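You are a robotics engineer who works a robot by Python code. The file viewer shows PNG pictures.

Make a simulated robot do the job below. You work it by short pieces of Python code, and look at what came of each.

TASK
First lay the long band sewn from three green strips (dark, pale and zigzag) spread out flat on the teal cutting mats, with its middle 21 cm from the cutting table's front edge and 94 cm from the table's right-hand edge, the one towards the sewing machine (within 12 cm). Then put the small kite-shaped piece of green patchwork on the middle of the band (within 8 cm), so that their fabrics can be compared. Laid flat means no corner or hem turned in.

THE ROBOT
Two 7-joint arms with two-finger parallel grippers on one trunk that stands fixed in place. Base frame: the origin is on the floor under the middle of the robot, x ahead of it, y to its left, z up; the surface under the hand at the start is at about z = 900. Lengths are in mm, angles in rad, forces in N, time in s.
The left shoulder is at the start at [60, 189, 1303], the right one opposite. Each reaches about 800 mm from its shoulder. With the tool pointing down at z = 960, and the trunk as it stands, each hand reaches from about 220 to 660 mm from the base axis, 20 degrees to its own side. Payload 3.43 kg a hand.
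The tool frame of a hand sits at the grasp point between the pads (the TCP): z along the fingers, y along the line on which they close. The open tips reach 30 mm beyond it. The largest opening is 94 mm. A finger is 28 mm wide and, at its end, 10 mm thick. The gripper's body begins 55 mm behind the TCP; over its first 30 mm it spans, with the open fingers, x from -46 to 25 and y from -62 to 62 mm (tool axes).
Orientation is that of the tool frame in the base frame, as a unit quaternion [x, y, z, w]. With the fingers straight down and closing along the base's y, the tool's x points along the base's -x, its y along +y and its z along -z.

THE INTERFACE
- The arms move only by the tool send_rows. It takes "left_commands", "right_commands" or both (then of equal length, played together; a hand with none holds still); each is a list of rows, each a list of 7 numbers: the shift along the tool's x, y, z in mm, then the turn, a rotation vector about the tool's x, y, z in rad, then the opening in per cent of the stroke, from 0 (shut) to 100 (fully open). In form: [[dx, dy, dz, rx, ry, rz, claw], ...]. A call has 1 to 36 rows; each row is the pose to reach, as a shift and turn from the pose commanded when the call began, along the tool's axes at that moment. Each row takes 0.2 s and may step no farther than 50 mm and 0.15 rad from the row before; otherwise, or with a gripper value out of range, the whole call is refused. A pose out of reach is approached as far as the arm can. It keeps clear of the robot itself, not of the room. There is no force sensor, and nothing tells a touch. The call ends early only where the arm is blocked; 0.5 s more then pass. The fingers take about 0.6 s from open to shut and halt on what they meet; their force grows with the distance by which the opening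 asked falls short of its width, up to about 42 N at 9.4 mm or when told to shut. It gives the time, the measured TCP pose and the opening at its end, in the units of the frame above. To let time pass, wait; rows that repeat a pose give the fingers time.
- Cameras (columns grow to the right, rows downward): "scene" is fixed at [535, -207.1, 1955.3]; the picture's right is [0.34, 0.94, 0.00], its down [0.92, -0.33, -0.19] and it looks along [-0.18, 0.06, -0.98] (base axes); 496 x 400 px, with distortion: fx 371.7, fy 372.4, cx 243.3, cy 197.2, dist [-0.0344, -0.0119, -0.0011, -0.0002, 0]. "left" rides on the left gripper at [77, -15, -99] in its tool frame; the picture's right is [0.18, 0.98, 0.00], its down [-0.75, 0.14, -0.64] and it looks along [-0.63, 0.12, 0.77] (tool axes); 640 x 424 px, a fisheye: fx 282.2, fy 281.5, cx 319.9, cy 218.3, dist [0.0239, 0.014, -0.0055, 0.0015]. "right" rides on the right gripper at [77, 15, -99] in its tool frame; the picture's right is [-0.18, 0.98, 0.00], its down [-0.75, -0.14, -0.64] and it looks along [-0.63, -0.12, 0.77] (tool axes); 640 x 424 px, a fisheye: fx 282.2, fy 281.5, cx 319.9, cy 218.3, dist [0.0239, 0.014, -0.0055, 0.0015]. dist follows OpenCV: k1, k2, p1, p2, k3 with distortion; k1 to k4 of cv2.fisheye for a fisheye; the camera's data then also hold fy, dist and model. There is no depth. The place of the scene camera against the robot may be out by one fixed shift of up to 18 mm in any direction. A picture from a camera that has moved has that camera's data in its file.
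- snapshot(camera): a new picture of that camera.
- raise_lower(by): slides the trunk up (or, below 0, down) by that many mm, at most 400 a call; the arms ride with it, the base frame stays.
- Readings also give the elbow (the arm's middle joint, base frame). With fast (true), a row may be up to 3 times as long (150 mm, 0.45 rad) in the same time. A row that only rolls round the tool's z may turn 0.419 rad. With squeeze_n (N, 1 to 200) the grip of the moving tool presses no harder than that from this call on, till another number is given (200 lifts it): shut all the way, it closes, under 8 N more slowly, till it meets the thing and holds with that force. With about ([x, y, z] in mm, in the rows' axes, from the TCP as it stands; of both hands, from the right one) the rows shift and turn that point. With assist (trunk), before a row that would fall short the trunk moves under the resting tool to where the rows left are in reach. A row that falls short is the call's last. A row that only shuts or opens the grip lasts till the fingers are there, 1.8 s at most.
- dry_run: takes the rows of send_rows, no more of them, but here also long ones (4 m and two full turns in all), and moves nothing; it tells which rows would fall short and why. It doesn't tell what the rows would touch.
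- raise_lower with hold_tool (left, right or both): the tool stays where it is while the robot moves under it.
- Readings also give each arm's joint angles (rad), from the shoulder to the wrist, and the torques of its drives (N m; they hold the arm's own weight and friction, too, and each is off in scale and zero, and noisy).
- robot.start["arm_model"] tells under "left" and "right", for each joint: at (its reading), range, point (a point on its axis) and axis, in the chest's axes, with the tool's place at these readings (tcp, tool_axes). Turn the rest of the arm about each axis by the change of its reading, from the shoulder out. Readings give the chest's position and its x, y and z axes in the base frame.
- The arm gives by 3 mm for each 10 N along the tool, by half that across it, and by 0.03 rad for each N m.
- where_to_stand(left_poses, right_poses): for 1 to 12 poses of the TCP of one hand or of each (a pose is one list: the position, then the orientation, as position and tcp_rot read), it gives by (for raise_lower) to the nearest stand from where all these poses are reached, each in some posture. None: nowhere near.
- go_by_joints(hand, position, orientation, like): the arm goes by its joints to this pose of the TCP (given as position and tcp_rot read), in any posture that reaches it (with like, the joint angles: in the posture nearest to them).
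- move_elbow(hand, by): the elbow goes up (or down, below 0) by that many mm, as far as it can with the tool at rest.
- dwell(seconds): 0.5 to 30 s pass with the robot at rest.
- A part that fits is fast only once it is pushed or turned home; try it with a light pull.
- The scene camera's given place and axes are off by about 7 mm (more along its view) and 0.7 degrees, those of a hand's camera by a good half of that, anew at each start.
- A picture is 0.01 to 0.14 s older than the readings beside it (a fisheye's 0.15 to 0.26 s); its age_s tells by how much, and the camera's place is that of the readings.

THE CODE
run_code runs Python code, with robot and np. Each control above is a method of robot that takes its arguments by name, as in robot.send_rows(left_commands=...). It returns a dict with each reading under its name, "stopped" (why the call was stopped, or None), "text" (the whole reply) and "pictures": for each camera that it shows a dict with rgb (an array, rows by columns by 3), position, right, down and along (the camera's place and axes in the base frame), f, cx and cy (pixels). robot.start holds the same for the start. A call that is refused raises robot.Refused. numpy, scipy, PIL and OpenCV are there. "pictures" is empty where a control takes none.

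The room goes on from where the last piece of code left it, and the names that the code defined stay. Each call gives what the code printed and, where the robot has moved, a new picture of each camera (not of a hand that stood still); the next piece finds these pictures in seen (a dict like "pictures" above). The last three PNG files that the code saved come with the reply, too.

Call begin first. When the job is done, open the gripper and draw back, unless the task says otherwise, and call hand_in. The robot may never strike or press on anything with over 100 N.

Request:
begin()

```text
The code runs in /workdir/runs/start0.
clock: 0.0
left_position: [413.6, -9.4, 1148.9]
left_tcp_rot: [0.0, 1.0, 0.001, -0.001]
left_grip_width: 94.2
left_joint angles: [-0.51, 0.456, 0.286, 1.696, 0.0, 0.705, 0.51]
left_joint torques: [0.52, -12.62, -8.53, -5.14, 0.1, -0.1, -0.01]
left_elbow: [235.0, 88.2, 1541.7]
right_position: [299.8, -343.3, 1223.3]
right_tcp_rot: [0.001, 1.0, 0.001, -0.001]
right_grip_width: 94.1
right_joint angles: [0.569, 0.014, 0.234, 2.157, 0.0, 0.737, -0.569]
right_joint torques: [-1.16, -6.11, -7.14, -3.48, 0.17, -0.25, -0.05]
right_elbow: [119.9, -229.6, 1605.4]
trunk travel left (down, up): [-875.0, 115.0]
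chest position: [1.9, -2.0, 1303.3]
chest axes: [[1.0, 0.0002, -0.0011], [-0.0002, 1.0, 0.0009], [0.0011, -0.0009, 1.0]]
at 0 s; pictures: scene, right, left
```

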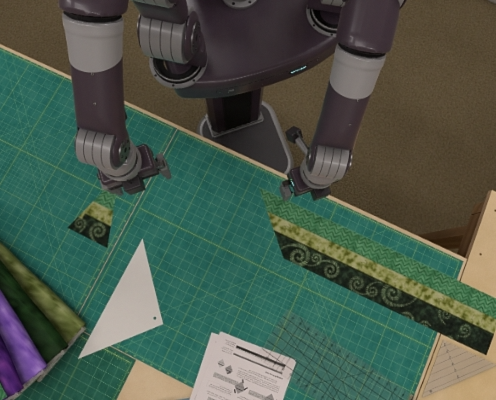

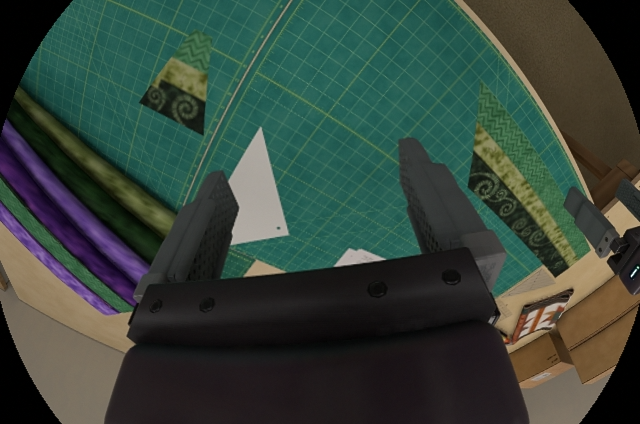

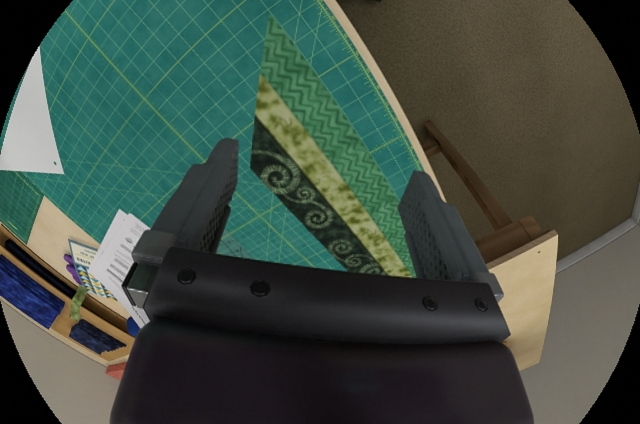

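```python
import numpy as np, cv2
from PIL import Image
print(robot.start.keys())
for k,p in robot.start['pictures'].items():
    print(k,{a:(b if a!='rgb' else b.shape) for a,b in p.items()})
print(robot.start['arm_model'])
s=robot.start['pictures']['scene']['rgb']
Image.fromarray(s).resize((1488,1200),Image.LANCZOS).save('scene_big.png')
```

```text
dict_keys(['stopped', 'text', 'clock', 'left_position', 'left_tcp_rot', 'left_grip_width', 'left_joint angles', 'left_joint torques', 'left_elbow', 'right_position', 'right_tcp_rot', 'right_grip_width', 'right_joint angles', 'right_joint torques', 'right_elbow', 'trunk travel left (down, up)', 'chest position', 'chest axes', 'pictures', 'arm_model'])
scene {'position': array([ 535. , -207.1, 1955.3]), 'right': array([0.3382, 0.9411, 0.    ]), 'down': array([ 0.9241, -0.3321, -0.1893]), 'along': array([-0.1782,  0.064 , -0.9819]), 'f': 371.7, 'cx': 243.3, 'cy': 197.2, 'fy': 372.4, 'dist': array([-0.0344, -0.0119, -0.0011, -0.0002,  0.    ]), 'model': 'radial', 'age_s': 0.043, 'rgb': (400, 496, 3)}
right {'position': array([ 222.7, -327.1, 1325.2]), 'right': array([1.846e-01, 9.828e-01, 6.000e-04]), 'down': array([ 0.7542, -0.142 ,  0.6411]), 'along': array([ 0.6301, -0.1179, -0.7675]), 'f': 282.2, 'cx': 319.9, 'cy': 218.3, 'fy': 281.5, 'dist': array([ 0.0239,  0.014 , -0.0055,  0.0015]), 'model': 'fisheye', 'age_s': 0.176, 'rgb': (424, 640, 3)}
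left {'position': array([ 336.9,  -24.4, 1248.8]), 'right': array([-0.1854,  0.9826,  0.0014]), 'down': array([0.7555, 0.1416, 0.6397]), 'along': array([ 0.6283,  0.1197, -0.7687]), 'f': 282.2, 'cx': 319.9, 'cy': 218.3, 'fy': 281.5, 'dist': array([ 0.0239,  0.014 , -0.0055,  0.0015]), 'model': 'fisheye', 'age_s': 0.189, 'rgb': (424, 640, 3)}
{'left': {'at': [-0.50981, 0.45518, 0.28606, 1.69611, -0.00017, 0.70441, 0.50999], 'range': [[-2.25147, 2.25147], [-0.31416, 2.70526], [-0.45379, 1.65806], [0.03491, 2.56563], [-2.86234, 2.86234], [-2.00713, 0.95993], [-3.00197, 3.00197]], 'point': [[58.7, 190.0, -99.7], [58.6, 190.1, 0.3], [119.3, 156.1, 143.0], [235.1, 91.4, 236.9], [307.1, 51.2, 193.5], [411.3, -7.1, 53.5], [411.3, -7.2, -16.5]], 'axis': [[-0.0011, 0.0009, 1.0], [0.488, 0.8729, -0.0003], [0.488, 0.8729, -0.0003], [0.488, 0.8729, -0.0003], [-0.566, 0.3167, 0.7611], [0.488, 0.8728, -0.0002], [-0.001, 0.0008, 1.0]], 'slides': [False, False, False, False, False, False, False], 'tcp': [411.5, -7.3, -151.5], 'tool_axes': [[-1.0, -0.0002, -0.001], [-0.0002, 1.0, -0.0008], [0.001, -0.0008, -1.0]]}, 'right': {'at': [0.56845, 0.01344, 0.23475, 2.15723, -0.00017, 0.73635, -0.56863], 'range': [[-2.25147, 2.25147], [-0.31416, 2.70526], [-0.45379, 1.65806], [0.03491, 2.56563], [-2.86234, 2.86234], [-2.00713, 0.95993], [-3.00197, 3.00197]], 'point': [[58.7, -187.7, -99.4], [58.6, -187.6, 0.6], [60.2, -188.6, 159.4], [121.2, -227.6, 304.9], [191.9, -272.7, 264.2], [296.1, -339.3, 128.0], [296.2, -339.4, 58.0]], 'axis': [[0.0011, -0.0009, -1.0], [0.5383, 0.8427, -0.0002], [0.5383, 0.8427, -0.0002], [0.5383, 0.8427, -0.0002], [0.5667, -0.3622, -0.74], [0.5383, 0.8428, -0.0003], [0.001, -0.001, -1.0]], 'slides': [False, False, False, False, False, False, False], 'tcp': [296.3, -339.5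, -77.0], 'tool_axes': [[-1.0, -0.0002, -0.001], [-0.0002, 1.0, -0.001], [0.001, -0.001, -1.0]]}}
at 0 s; pictures: scene_big.png
```

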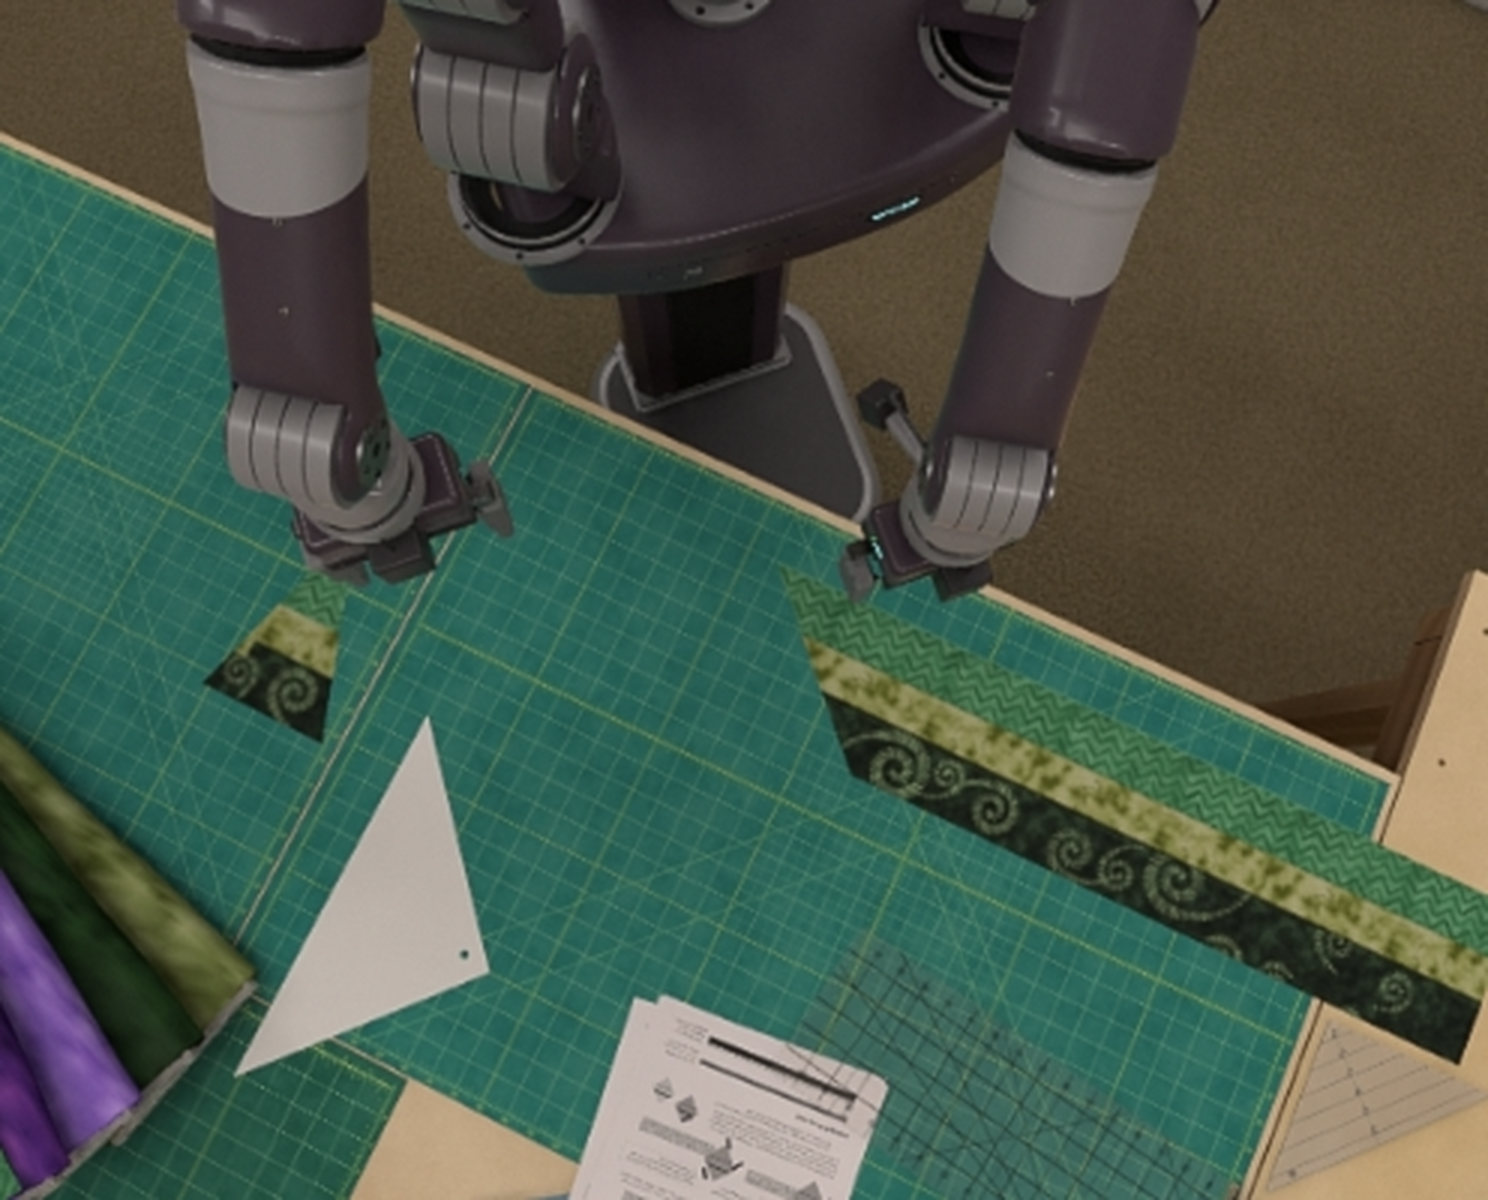

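```python
from scipy.spatial.transform import Rotation as Rot
def project(p,P):
    P=np.asarray(P,float); d=P-p['position']
    x=d@p['right']; y=d@p['down']; z=d@p['along']
    k=p['dist']
    if p['model']=='fisheye':
        r=np.hypot(x,y); th=np.arctan2(r,z)
        td=th*(1+k[0]*th**2+k[1]*th**4+k[2]*th**6+k[3]*th**8)
        s=td/np.maximum(r,1e-9)
        u=p['f']*x*s+p['cx']; v=p['fy']*y*s+p['cy']
        ok=th<1.45
    else:
        zz=np.maximum(z,1e-6)
        a=x/zz;b=y/zz;r2=a*a+b*b
        f=1+k[0]*r2+k[1]*r2**2+k[4]*r2**3
        u=p['f']*(a*f+2*k[2]*a*b+k[3]*(r2+2*a*a))+p['cx']
        v=p['fy']*(b*f+k[2]*(r2+2*b*b)+2*k[3]*a*b)+p['cy']
        ok=(z>0)&(r2<1.2)
    return u,v,ok
def ray(p,u,v):
    K=np.array([[p['f'],0,p['cx']],[0,p['fy'],p['cy']],[0,0,1]])
    if p['model']=='fisheye':
        a=(u-p['cx'])/p['f'];b=(v-p['cy'])/p['fy'];td=np.hypot(a,b);k=p['dist'];th=td
        for i in range(30):
            th=td/(1+k[0]*th**2+k[1]*th**4+k[2]*th**6+k[3]*th**8)
        d=np.array([a/max(td,1e-9)*np.sin(th),b/max(td,1e-9)*np.sin(th),np.cos(th)])
    else:
        a,b=cv2.undistortPoints(np.array([[[u,v]]],float),K,np.array(p['dist']))[0,0]
        d=np.array([a,b,1.]);d/=np.linalg.norm(d)
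    return d[0]*p['right']+d[1]*p['down']+d[2]*p['along']
def hit(p,u,v,z=900):
    d=ray(p,u,v);t=(z-p['position'][2])/d[2]
    return p['position']+t*d
def ortho(p,xr=(-300,1200),yr=(-1100,700),res=1.5,z=900,grid=100):
    # image: up = +x, left = +y
    xs=np.arange(xr[1],xr[0],-res); ys=np.arange(yr[1],yr[0],-res)
    Y,X=np.meshgrid(ys,xs)
    u,v,ok=project(p,np.stack([X,Y,np.full_like(X,z)],-1))
    u=np.where(ok,u,-10);v=np.where(ok,v,-10)
    im=cv2.remap(p['rgb'],u.astype(np.float32),v.astype(np.float32),cv2.INTER_CUBIC).copy()
    if grid:
        for x in range(int(np.ceil(xr[0]/grid))*grid,int(xr[1])+1,grid):
            r=int((xr[1]-x)/res); cv2.line(im,(0,r),(12,r),(255,255,0),1); cv2.putText(im,str(x),(14,r+4),0,0.4,(255,255,0),1)
            for y in range(int(np.ceil(yr[0]/grid))*grid,int(yr[1])+1,grid):
                c=int((yr[1]-y)/res); cv2.drawMarker(im,(c,r),(255,60,60),cv2.MARKER_CROSS,5,1)
        for y in range(int(np.ceil(yr[0]/grid))*grid,int(yr[1])+1,grid):
            c=int((yr[1]-y)/res); cv2.putText(im,str(y),(c-14,12),0,0.4,(255,255,0),1)
    return im
def save(im,n): Image.fromarray(im).save(n)
P0=robot.start['pictures']
save(ortho(P0['scene']),'o_scene.png')
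save(ortho(P0['right']),'o_right.png')
save(ortho(P0['left']),'o_left.png')
```

```text
at 0 s; pictures: o_scene.png, o_right.png, o_left.png
```

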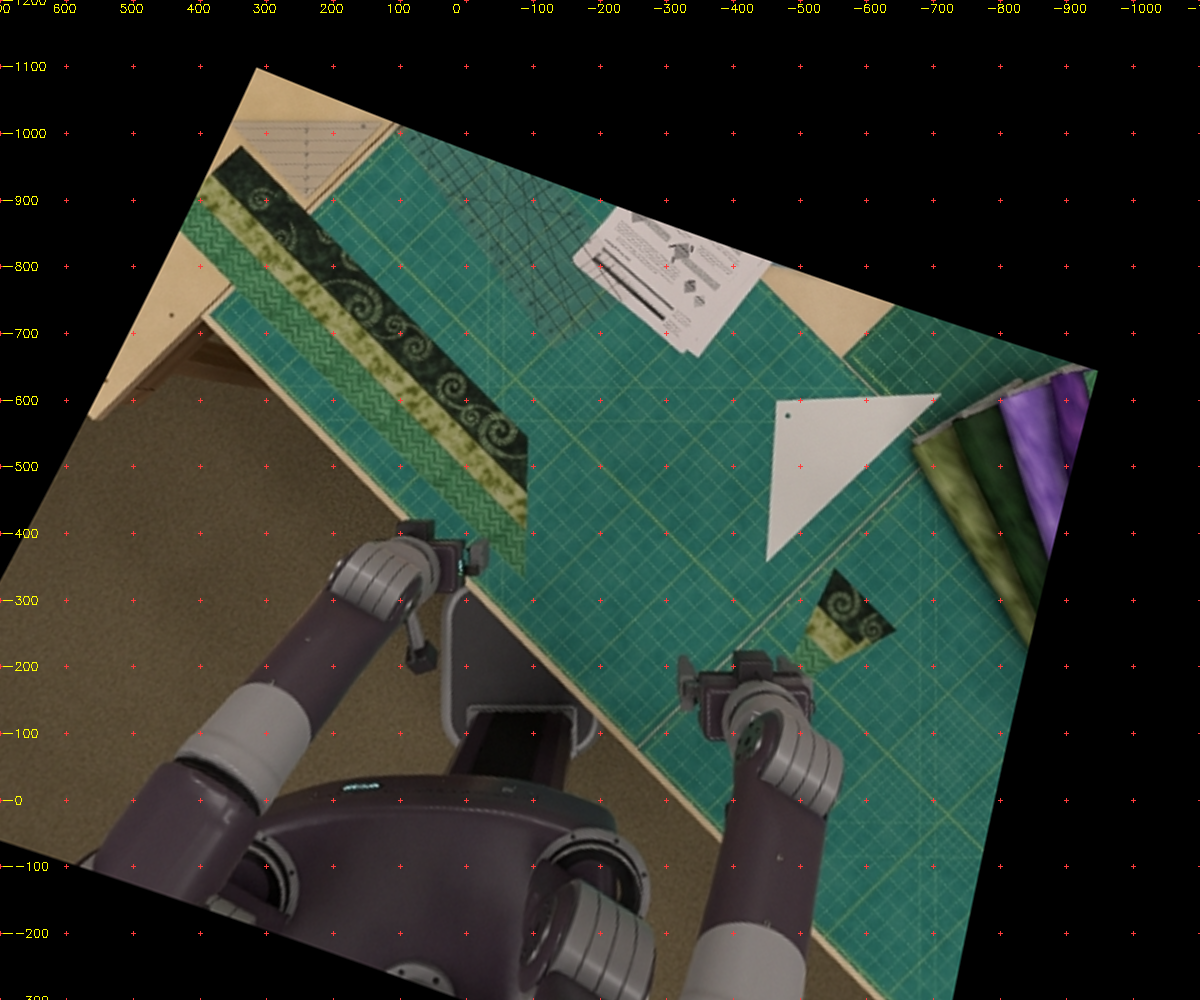

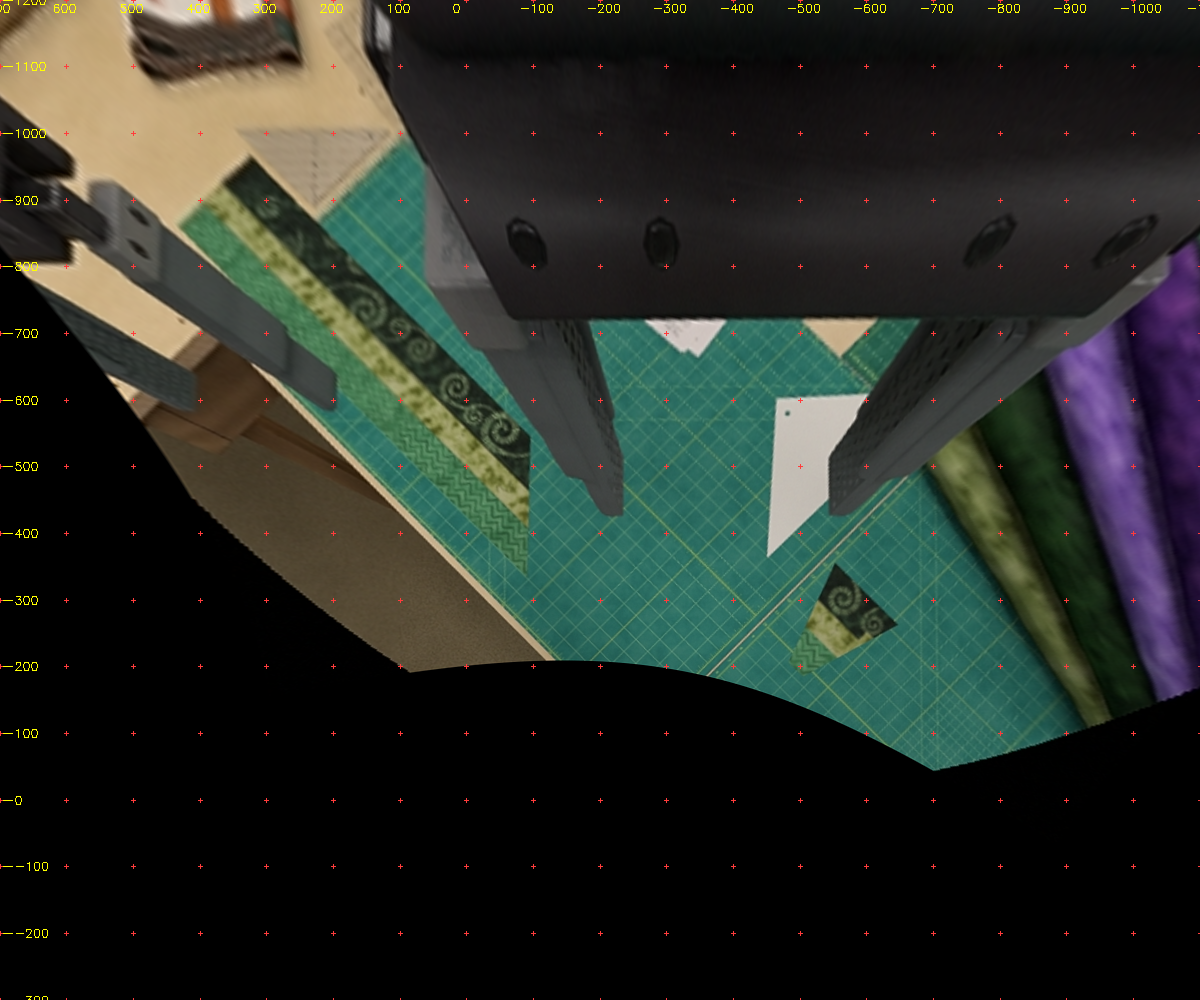

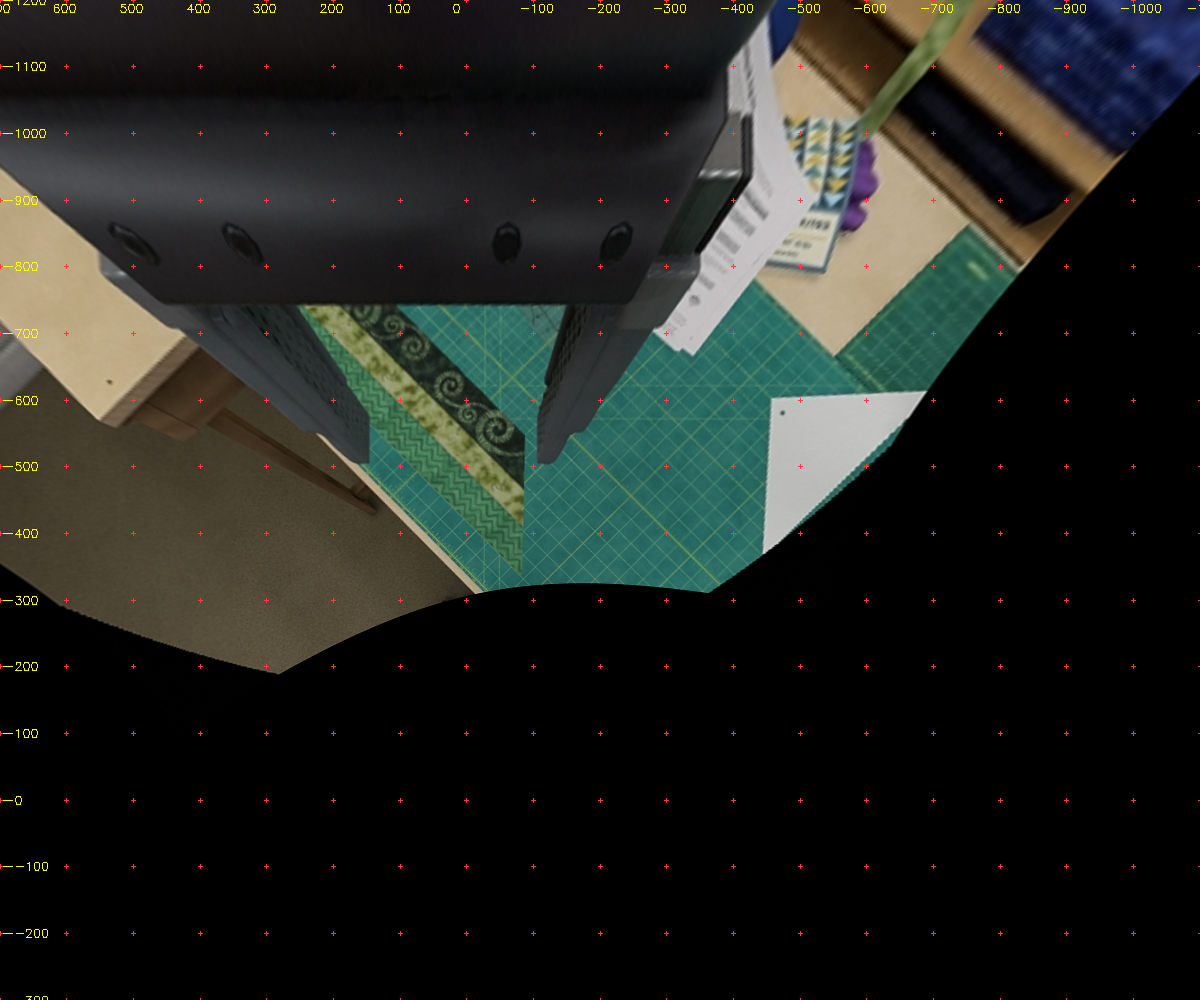

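```python
R0=np.diag([-1.,1,-1])
def Rz(a): return Rot.from_euler('z',a,degrees=True).as_matrix()
def Rdown(psi,tilt=0,roll=0):
    # psi: heading of -tool x ; tilt>0: fingers lean forward (toward heading)
    return Rz(psi)@Rot.from_euler('y',-tilt,degrees=True).as_matrix()@Rot.from_euler('x',roll,degrees=True).as_matrix()@R0
cmd={h:[np.array(robot.start[h+'_position'],float),Rot.from_quat(robot.start[h+'_tcp_rot']).as_matrix(),100.] for h in('left','right')}
last={'r':robot.start}
def sync(h,r=None):
    r=r or last['r']
    cmd[h][0]=np.array(r[h+'_position'],float);cmd[h][1]=Rot.from_quat(r[h+'_tcp_rot']).as_matrix()
def plan(h,wps,step=40,rstep=0.13):
    # wps: list of (pos,R,claw[,n]); returns absolute poses
    p,R,c=cmd[h]; out=[]
    for w in wps:
        p1=p if w[0] is None else np.array(w[0],float); R1=R if w[1] is None else w[1]; c1=c if w[2] is None else w[2]
        rv=Rot.from_matrix(R.T@R1).as_rotvec()
        n=max(1,int(np.ceil(np.linalg.norm(p1-p)/step)),int(np.ceil(np.linalg.norm(rv)/rstep)))
        if len(w)>3: n=max(n,w[3])
        for i in range(1,n+1):
            t=i/n; out.append((p+(p1-p)*t,R@Rot.from_rotvec(rv*t).as_matrix(),c+(c1-c)*t))
        p,R,c=p1,R1,c1
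    return out
def torows(h,poses):
    p,R,c=cmd[h]
    return [[float(a) for a in list(R.T@(q-p))+list(Rot.from_matrix(R.T@Q).as_rotvec())+[min(100,max(0,k))]] for q,Q,k in poses]
def show(r,hs=('left','right')):
    for h in hs:
        print(h,'pos',r[h+'_position'],'cmd',np.round(cmd[h][0],1),'w',r[h+'_grip_width'],'rot err',np.round(Rot.from_matrix(cmd[h][1].T@Rot.from_quat(r[h+'_tcp_rot']).as_matrix()).as_rotvec(),3),'\n   q',r[h+'_joint angles'],'tq',r[h+'_joint torques'])
    print('stopped',r['stopped'],'clock',r['clock'],'chest',r.get('chest position'))
def play(L=None,Rr=None,quiet=False,**kw):
    d={}
    if L: d['left']=list(L)
    if Rr: d['right']=list(Rr)
    n=max(len(v) for v in d.values())
    for h in d: d[h]+= [d[h][-1]]*(n-len(d[h]))
    for i in range(0,n,36):
        a={h+'_commands':torows(h,v[i:i+36]) for h,v in d.items()}
        r=robot.send_rows(**a,**kw); last['r']=r
        for h,v in d.items(): cmd[h]=list(v[i:i+36][-1])
        if r['stopped']:
            print('STOPPED',r['text'])
            for h in d: sync(h,r)
            break
    if not quiet: show(r,list(d))
    return r
def go(h,wps,step=40,rstep=0.13,**kw):
    ps=plan(h,wps,step,rstep)
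    return play(L=ps if h=='left' else None,Rr=ps if h=='right' else None,**kw)
def dry(h,wps,step=40,rstep=0.13):
    ps=plan(h,wps,step,rstep)
    if len(ps)>36: ps=[ps[int(round(i))] for i in np.linspace(0,len(ps)-1,36)]
    r=robot.dry_run(**{h+'_commands':torows(h,ps)}); print(r['text']); return r
w=[((200,-520,1260),Rdown(-110,10),100)]
dry('right',w)
```

```text
every row is in reach
at 0 s; pictures: scene
```

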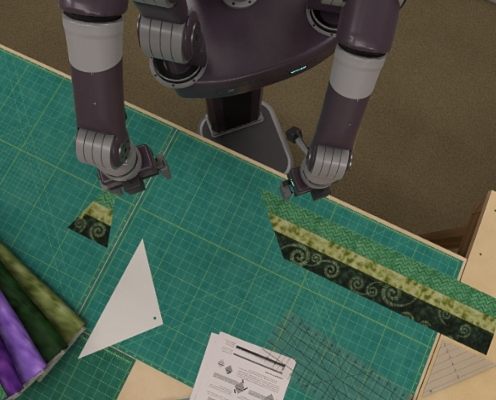

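```python
r=go('right',[((200,-520,1260),Rdown(-110,20),100)])
```

```text
right pos [198.2, -516.6, 1262.8] cmd [ 200. -520. 1260.] w 94.1 rot err [-0.004 -0.002 -0.   ] 
   q [1.016, 0.0, 0.279, 1.997, -0.435, 0.688, 1.216] tq [-1.25, -6.71, -8.15, -4.39, -0.02, -0.35, -0.07]
stopped None clock 4.2 chest [1.6, -2.3, 1303.3]
at 4 s; pictures: scene, right
```

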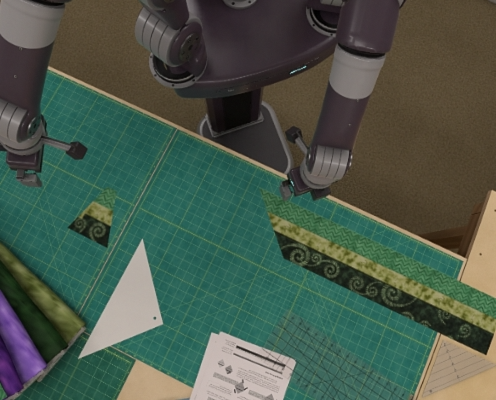

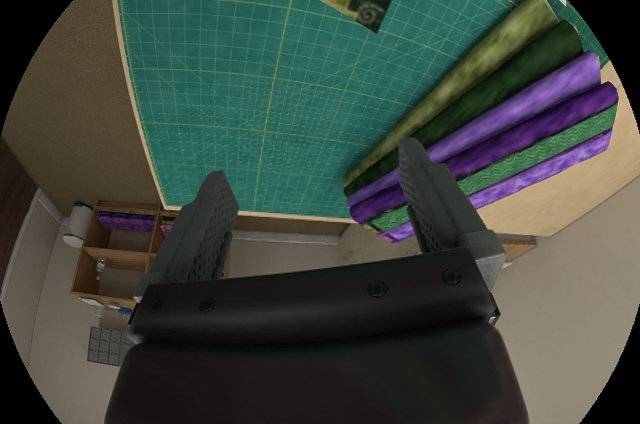

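```python
O=np.array([725.,398.]); eu=np.array([-1,-1])/np.sqrt(2); ev=np.array([1,-1])/np.sqrt(2)
def T2B(u,v,z=900): 
    q=O+u*eu+v*ev; return np.array([q[0],q[1],z])
def B2T(P):
    d=np.asarray(P)[:2]-O; return np.array([d@eu,d@ev])
def orthoT(p,ur=(-300,2000),vr=(-150,900),res=1.6,z=900,grid=100):
    us=np.arange(ur[0],ur[1],res); vs=np.arange(vr[1],vr[0],-res)
    U,V=np.meshgrid(us,vs)
    X=O[0]+U*eu[0]+V*ev[0];Y=O[1]+U*eu[1]+V*ev[1]
    u,v,ok=project(p,np.stack([X,Y,np.full_like(X,z)],-1))
    u=np.where(ok,u,-10);v=np.where(ok,v,-10)
    im=cv2.remap(p['rgb'],u.astype(np.float32),v.astype(np.float32),cv2.INTER_CUBIC).copy()
    if grid:
        for a in range(int(np.ceil(vr[0]/grid))*grid,int(vr[1])+1,grid):
            r=int((vr[1]-a)/res); cv2.putText(im,str(a),(2,r+4),0,0.4,(255,255,0),1)
            for b in range(int(np.ceil(ur[0]/grid))*grid,int(ur[1])+1,grid):
                c=int((b-ur[0])/res); cv2.drawMarker(im,(c,r),(255,60,60),cv2.MARKER_CROSS,5,1)
        for b in range(int(np.ceil(ur[0]/grid))*grid,int(ur[1])+1,grid):
            c=int((b-ur[0])/res); cv2.putText(im,str(b),(c-14,12),0,0.4,(255,255,0),1)
    return im
save(orthoT(seen['right']),'t_right.png'); save(orthoT(seen['scene']),'t_scene.png')
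Image.fromarray(seen['right']['rgb']).rotate(180).resize((1280,848),Image.LANCZOS).save('r_big.png')
```

```text
at 4 s; pictures: t_right.png, t_scene.png, r_big.png
```

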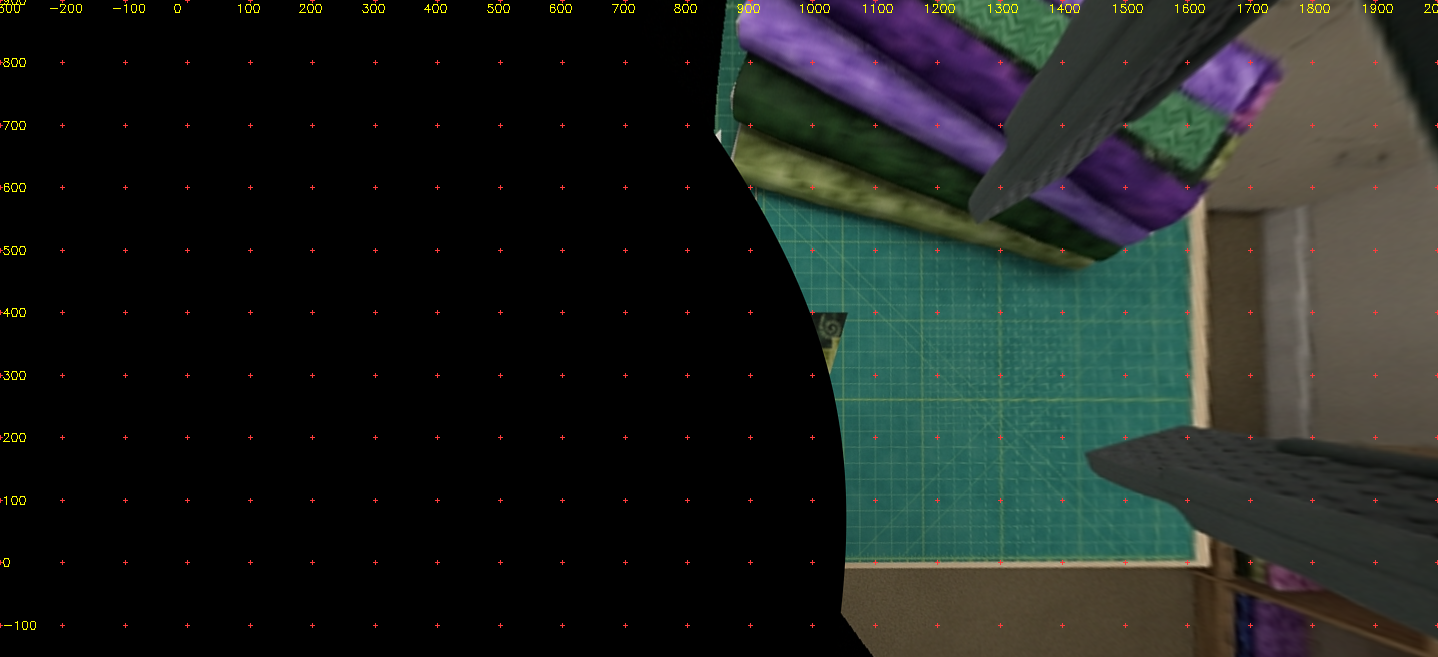

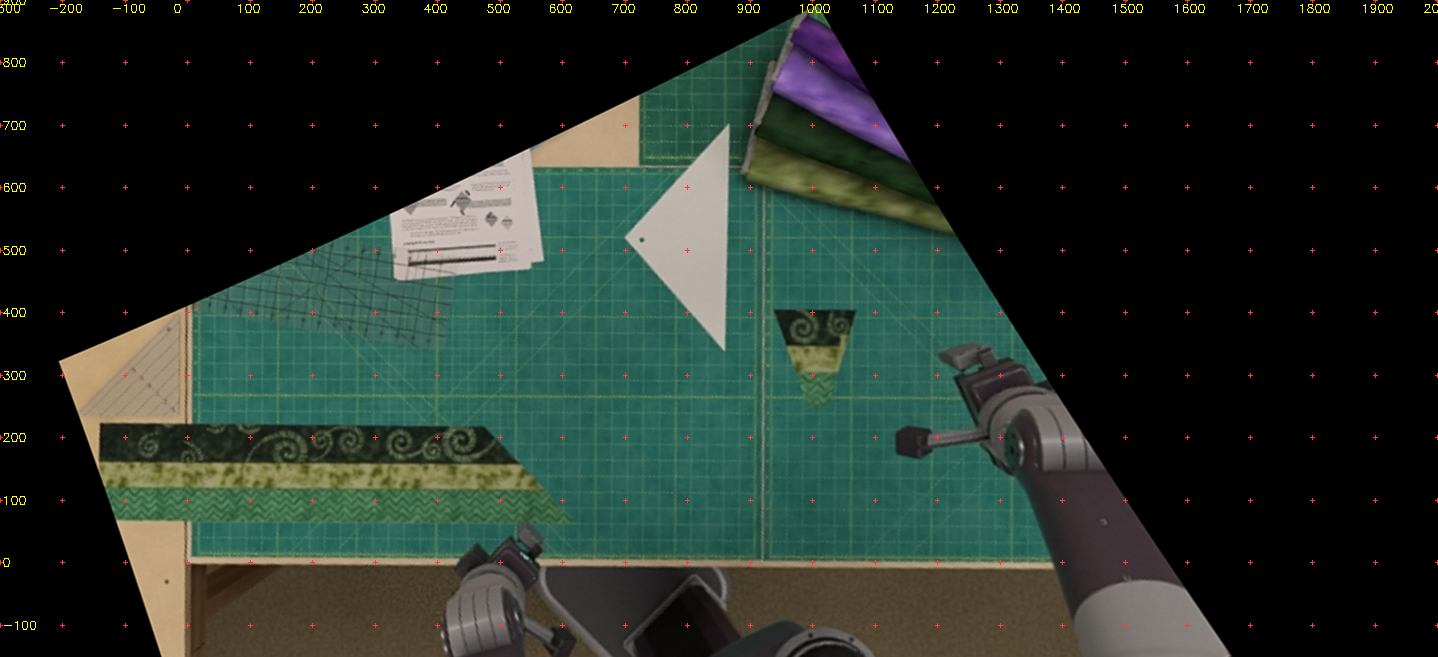

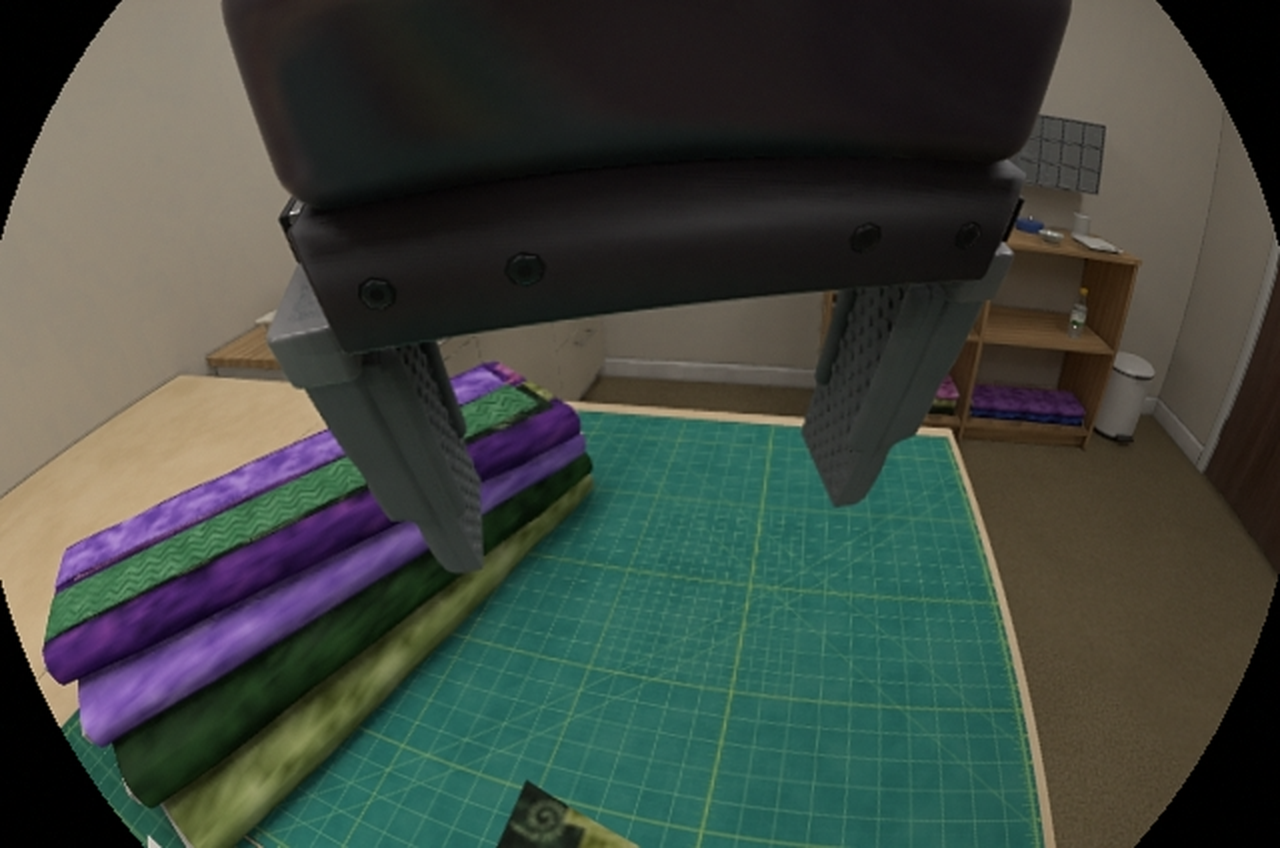

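```python
w=[((200,-560,1290),Rdown(-110,55),100)]
d=dry('right',w)
if 'every row' in d['text']:
    r=go('right',w)
    p=robot.snapshot(camera='right')['pictures']['right']
    Image.fromarray(p['rgb']).rotate(180).resize((1280,848),Image.LANCZOS).save('r_big.png')
```

```text
every row is in reach
right pos [197.8, -556.2, 1292.6] cmd [ 200. -560. 1290.] w 94.1 rot err [-0.007  0.001  0.   ] 
   q [0.822, -0.112, 0.553, 1.988, -1.45, 0.822, 2.231] tq [-0.81, -6.04, -8.67, -4.13, -0.33, 0.34, -0.06]
stopped None clock 6.0 chest [1.3, -0.6, 1304.4]
at 6 s; pictures: scene, right, r_big.png
```

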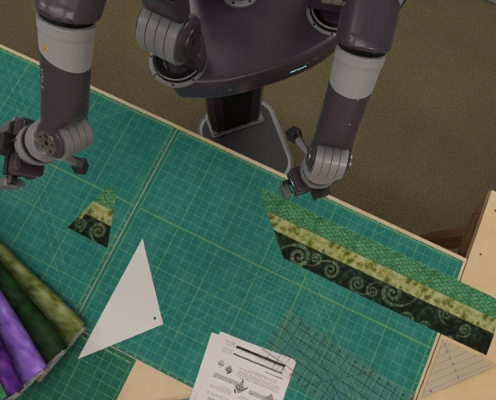

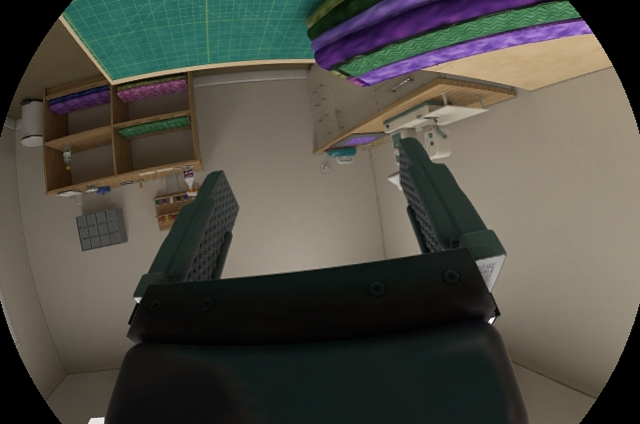

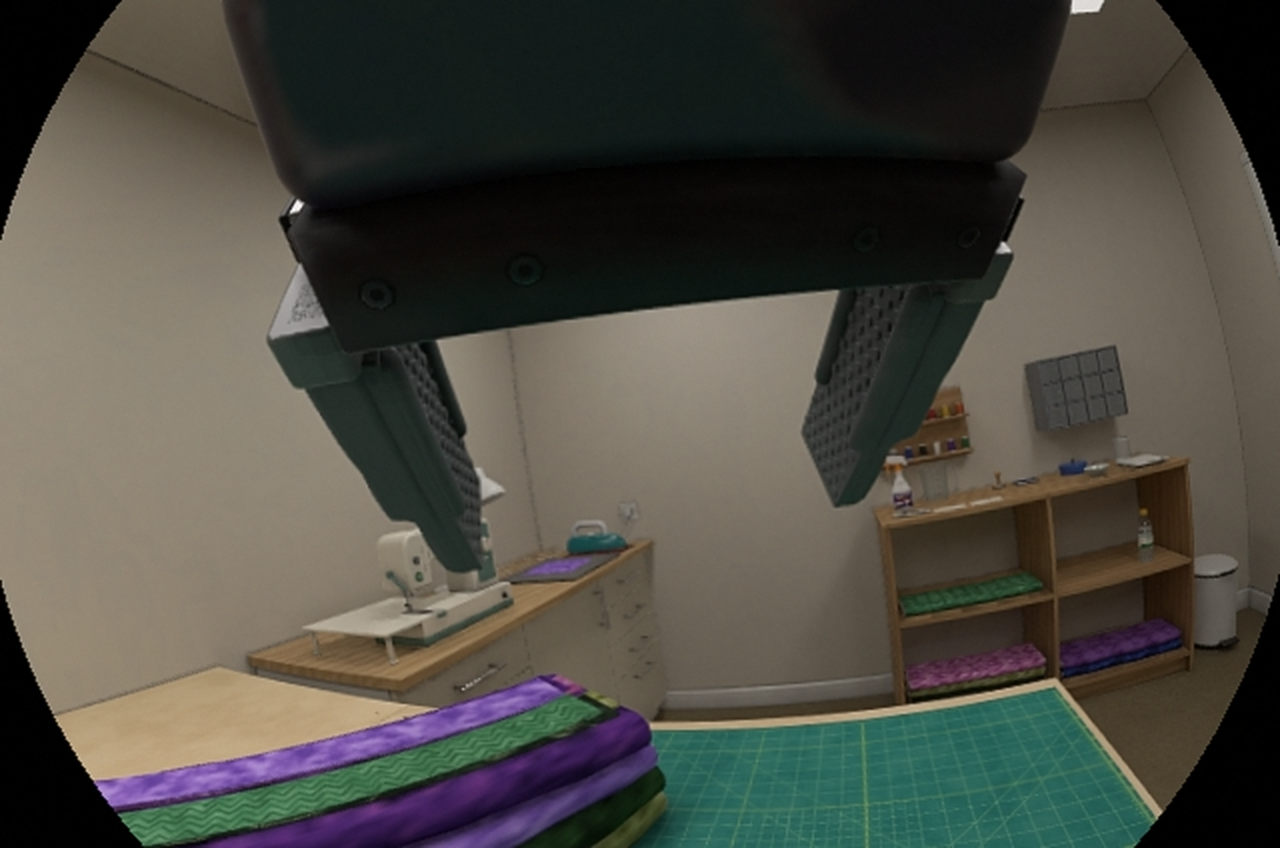

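```python
sync('left');sync('right')
wl=[((430,260,1200),Rdown(0,0),100)]
dry('left',wl)
wr=[((280,-420,1200),Rdown(-90,0),100),((461,-63,1050),Rdown(-90,0),100)]
dry('right',wr+[((461,-63,930),None,None),((461-340+25,-63-340-25,930),None,None)])
go('left',wl)
go('right',wr)
```

```text
every row is in reach
right hand would fall short: row 18, 19, 20, 21, 22, 23, 24 (row 18: the arm would meet the other arm; short by 11.0 mm and 0.0 rad; another posture of the arm reaches the last pose; with assist the robot looks for a place from which the rows are in reach)
left pos [428.9, 261.9, 1199.0] cmd [ 430.  260. 1200.] w 94.2 rot err [ 0. -0.  0.] 
   q [0.195, 0.29, 0.278, 1.794, 0.0, 0.778, -0.195] tq [0.07, -10.98, -8.16, -5.01, 0.14, -0.19, -0.02]
stopped None clock 8.6 chest [1.3, -1.8, 1305.6]
right pos [461.4, -62.1, 1048.7] cmd [ 461.  -63. 1050.] w 94.1 rot err [ 0.004 -0.004  0.   ] 
   q [-0.304, 0.703, 0.347, 1.585, -0.007, 0.51, 1.883] tq [-0.74, -13.31, -9.08, -2.58, 0.22, -0.3, -0.05]
stopped None clock 12.9 chest [3.4, 1.7, 1304.7]
at 13 s; pictures: scene, right, left
```

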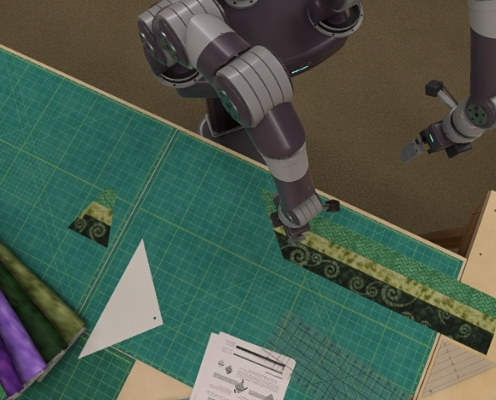

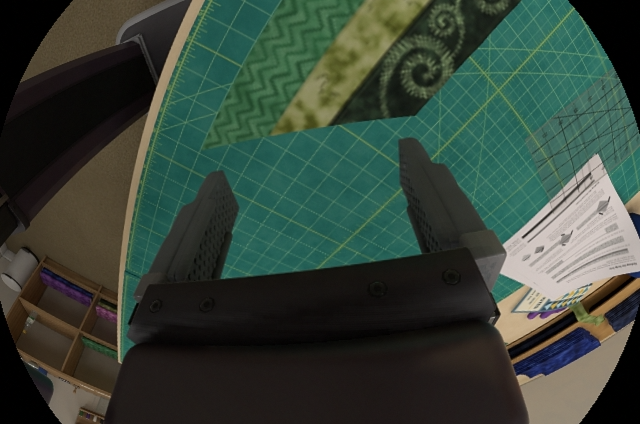

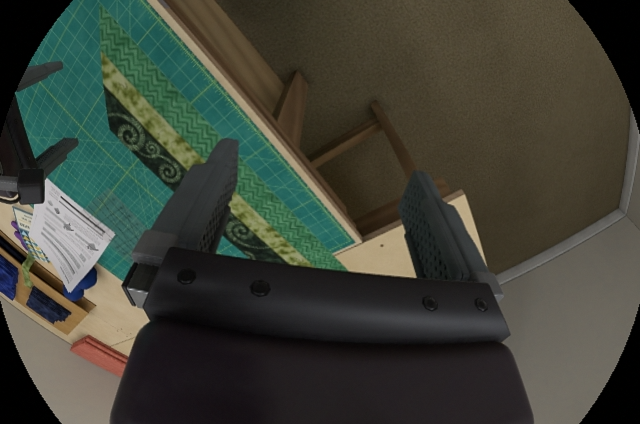

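```python
pA=seen['right']
dry('right',[((461,-63,930),None,None),((461-340+25,-63-340-25,930),None,None)])
r=go('right',[((461,-63,975),None,None)])
pB=robot.snapshot(camera='right')['pictures']['right']
print(pB['position'],pB['along'])
a=orthoT(pA,(380,780),(-20,330),0.6,grid=50);b=orthoT(pB,(380,780),(-20,330),0.6,grid=50)
save(np.hstack([a,b]),'ab.png')
```

```text
every row is in reach
right pos [462.4, -63.5, 973.7] cmd [461. -63. 975.] w 94.1 rot err [ 0.001 -0.001  0.   ] 
   q [-0.302, 0.887, 0.391, 1.473, -0.003, 0.389, 1.876] tq [-1.16, -14.33, -8.98, -1.87, 0.17, -0.31, -0.05]
stopped None clock 14.3 chest [3.4, 0.7, 1304.3]
[ 478.1   14.6 1074.2] [-0.1176 -0.6322 -0.7658]
at 14 s; pictures: scene, right, ab.png
```

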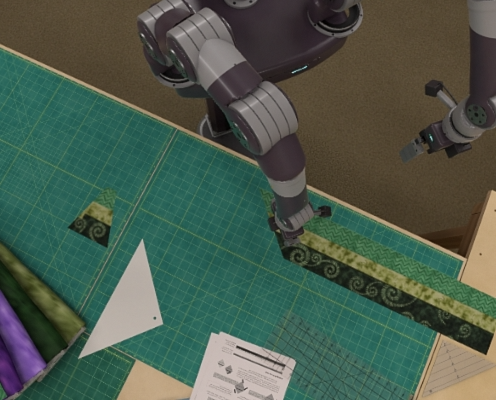

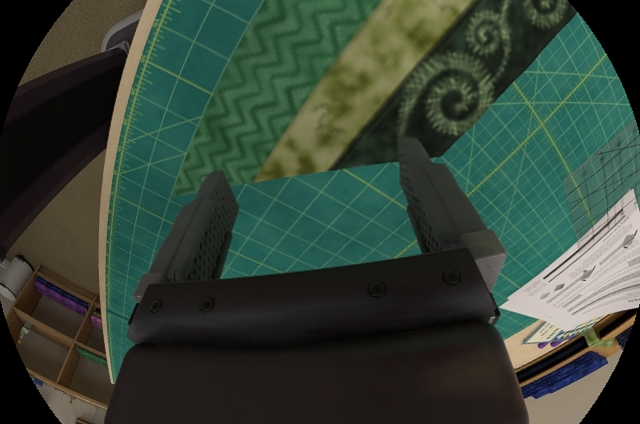

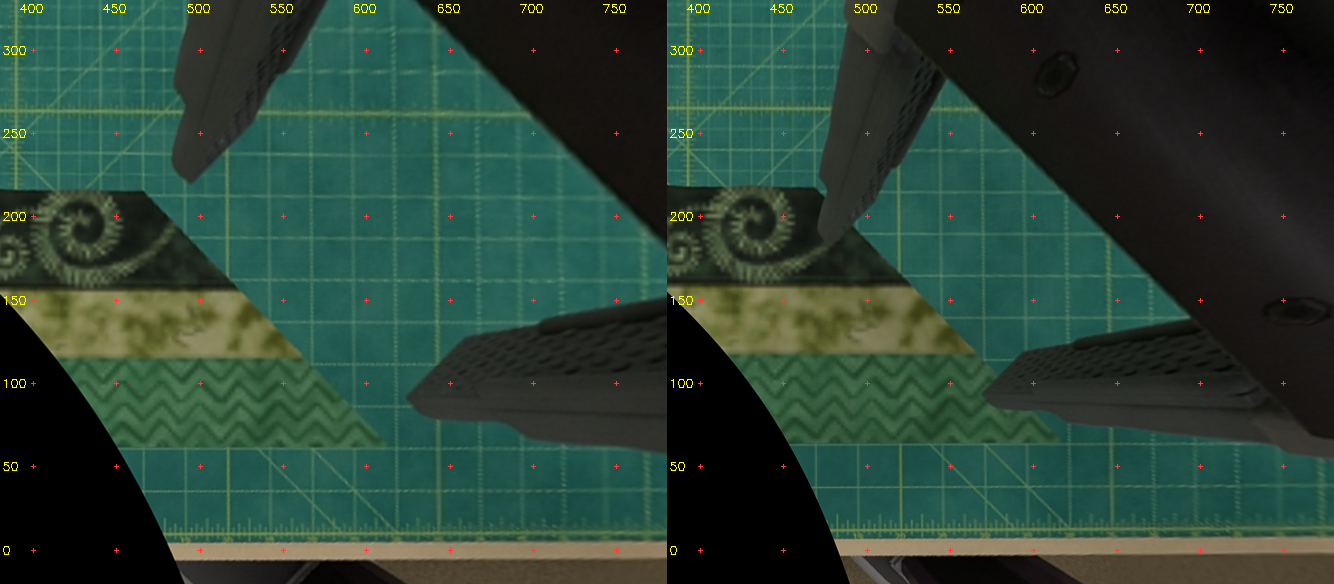

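```python
def log(r,h='right'):
    print('cmd',np.round(cmd[h][0],1),'pos',r[h+'_position'],'dz %.1f'%(r[h+'_position'][2]-cmd[h][0][2]),'tq',r[h+'_joint torques'],'w',r[h+'_grip_width'],r['stopped'])
r=go('right',[((458,-63,945),None,None)],step=15,quiet=True);log(r)
for z in (940,937,935,933.5,932,931,930,929):
    r=go('right',[((458,-63,z),None,None)],quiet=True);log(r)
    if r['right_position'][2]-z>0.8: break
```

```text
cmd [458. -63. 945.] pos [460.5, -65.7, 942.8] dz -2.2 tq [-1.3, -14.48, -8.59, -1.68, 0.15, -0.33, -0.02] w 94.1 None
cmd [458. -63. 940.] pos [459.3, -65.8, 938.0] dz -2.0 tq [-1.35, -14.42, -8.65, -1.73, 0.16, -0.32, -0.03] w 94.1 None
cmd [458. -63. 937.] pos [458.9, -65.0, 936.2] dz -0.8 tq [-1.17, -14.19, -8.64, -1.85, 0.18, -0.35, -0.07] w 94.1 None
cmd [458. -63. 935.] pos [459.8, -67.1, 933.7] dz -1.3 tq [-1.06, -14.36, -8.91, -2.02, 0.18, -0.33, -0.08] w 94.1 None
cmd [458.  -63.  933.5] pos [459.1, -64.6, 933.7] dz 0.2 tq [-1.56, -12.63, -7.92, -2.1, 0.13, -0.49, -0.07] w 94.1 None
cmd [458. -63. 932.] pos [459.0, -64.7, 933.7] dz 1.7 tq [-1.2, -12.55, -7.14, -1.11, 0.25, -0.41, -0.1] w 94.1 None
at 18 s; pictures: scene, right
```

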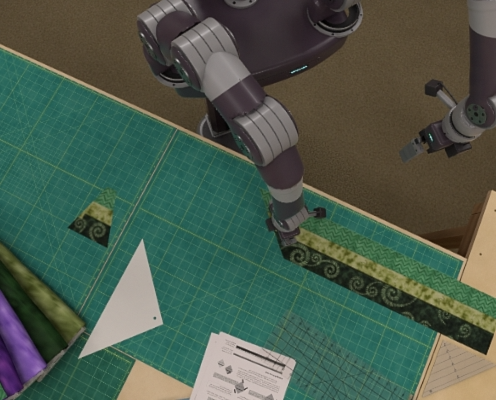

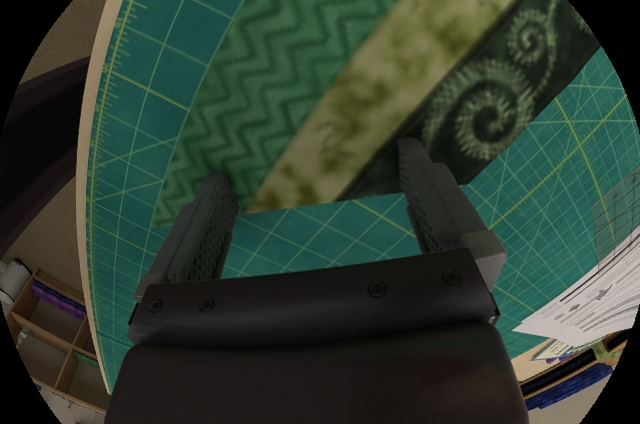

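```python
def snapT(cam,ur,vr,res,name=None,grid=50,z=901):
    p=robot.snapshot(camera=cam)['pictures'][cam]
    im=orthoT(p,ur,vr,res,z=z,grid=grid)
    if name: save(im,name)
    return im
uv=B2T(cmd['right'][0]);print(uv)
r=go('right',[(T2B(uv[0]+40,uv[1],932.5),None,None)],step=8,quiet=True);log(r)
snapT('scene',(-250,1250),(-50,500),1.2,'s.png',100);
```

```text
[514.7737367  137.17871555]
cmd [429.7 -91.3 932.5] pos [431.5, -94.1, 932.7] dz 0.2 tq [0.0, -10.55, -5.33, 0.32, 0.0, -0.06, -0.13] w 94.1 None
at 20 s; pictures: scene, right, s.png
```

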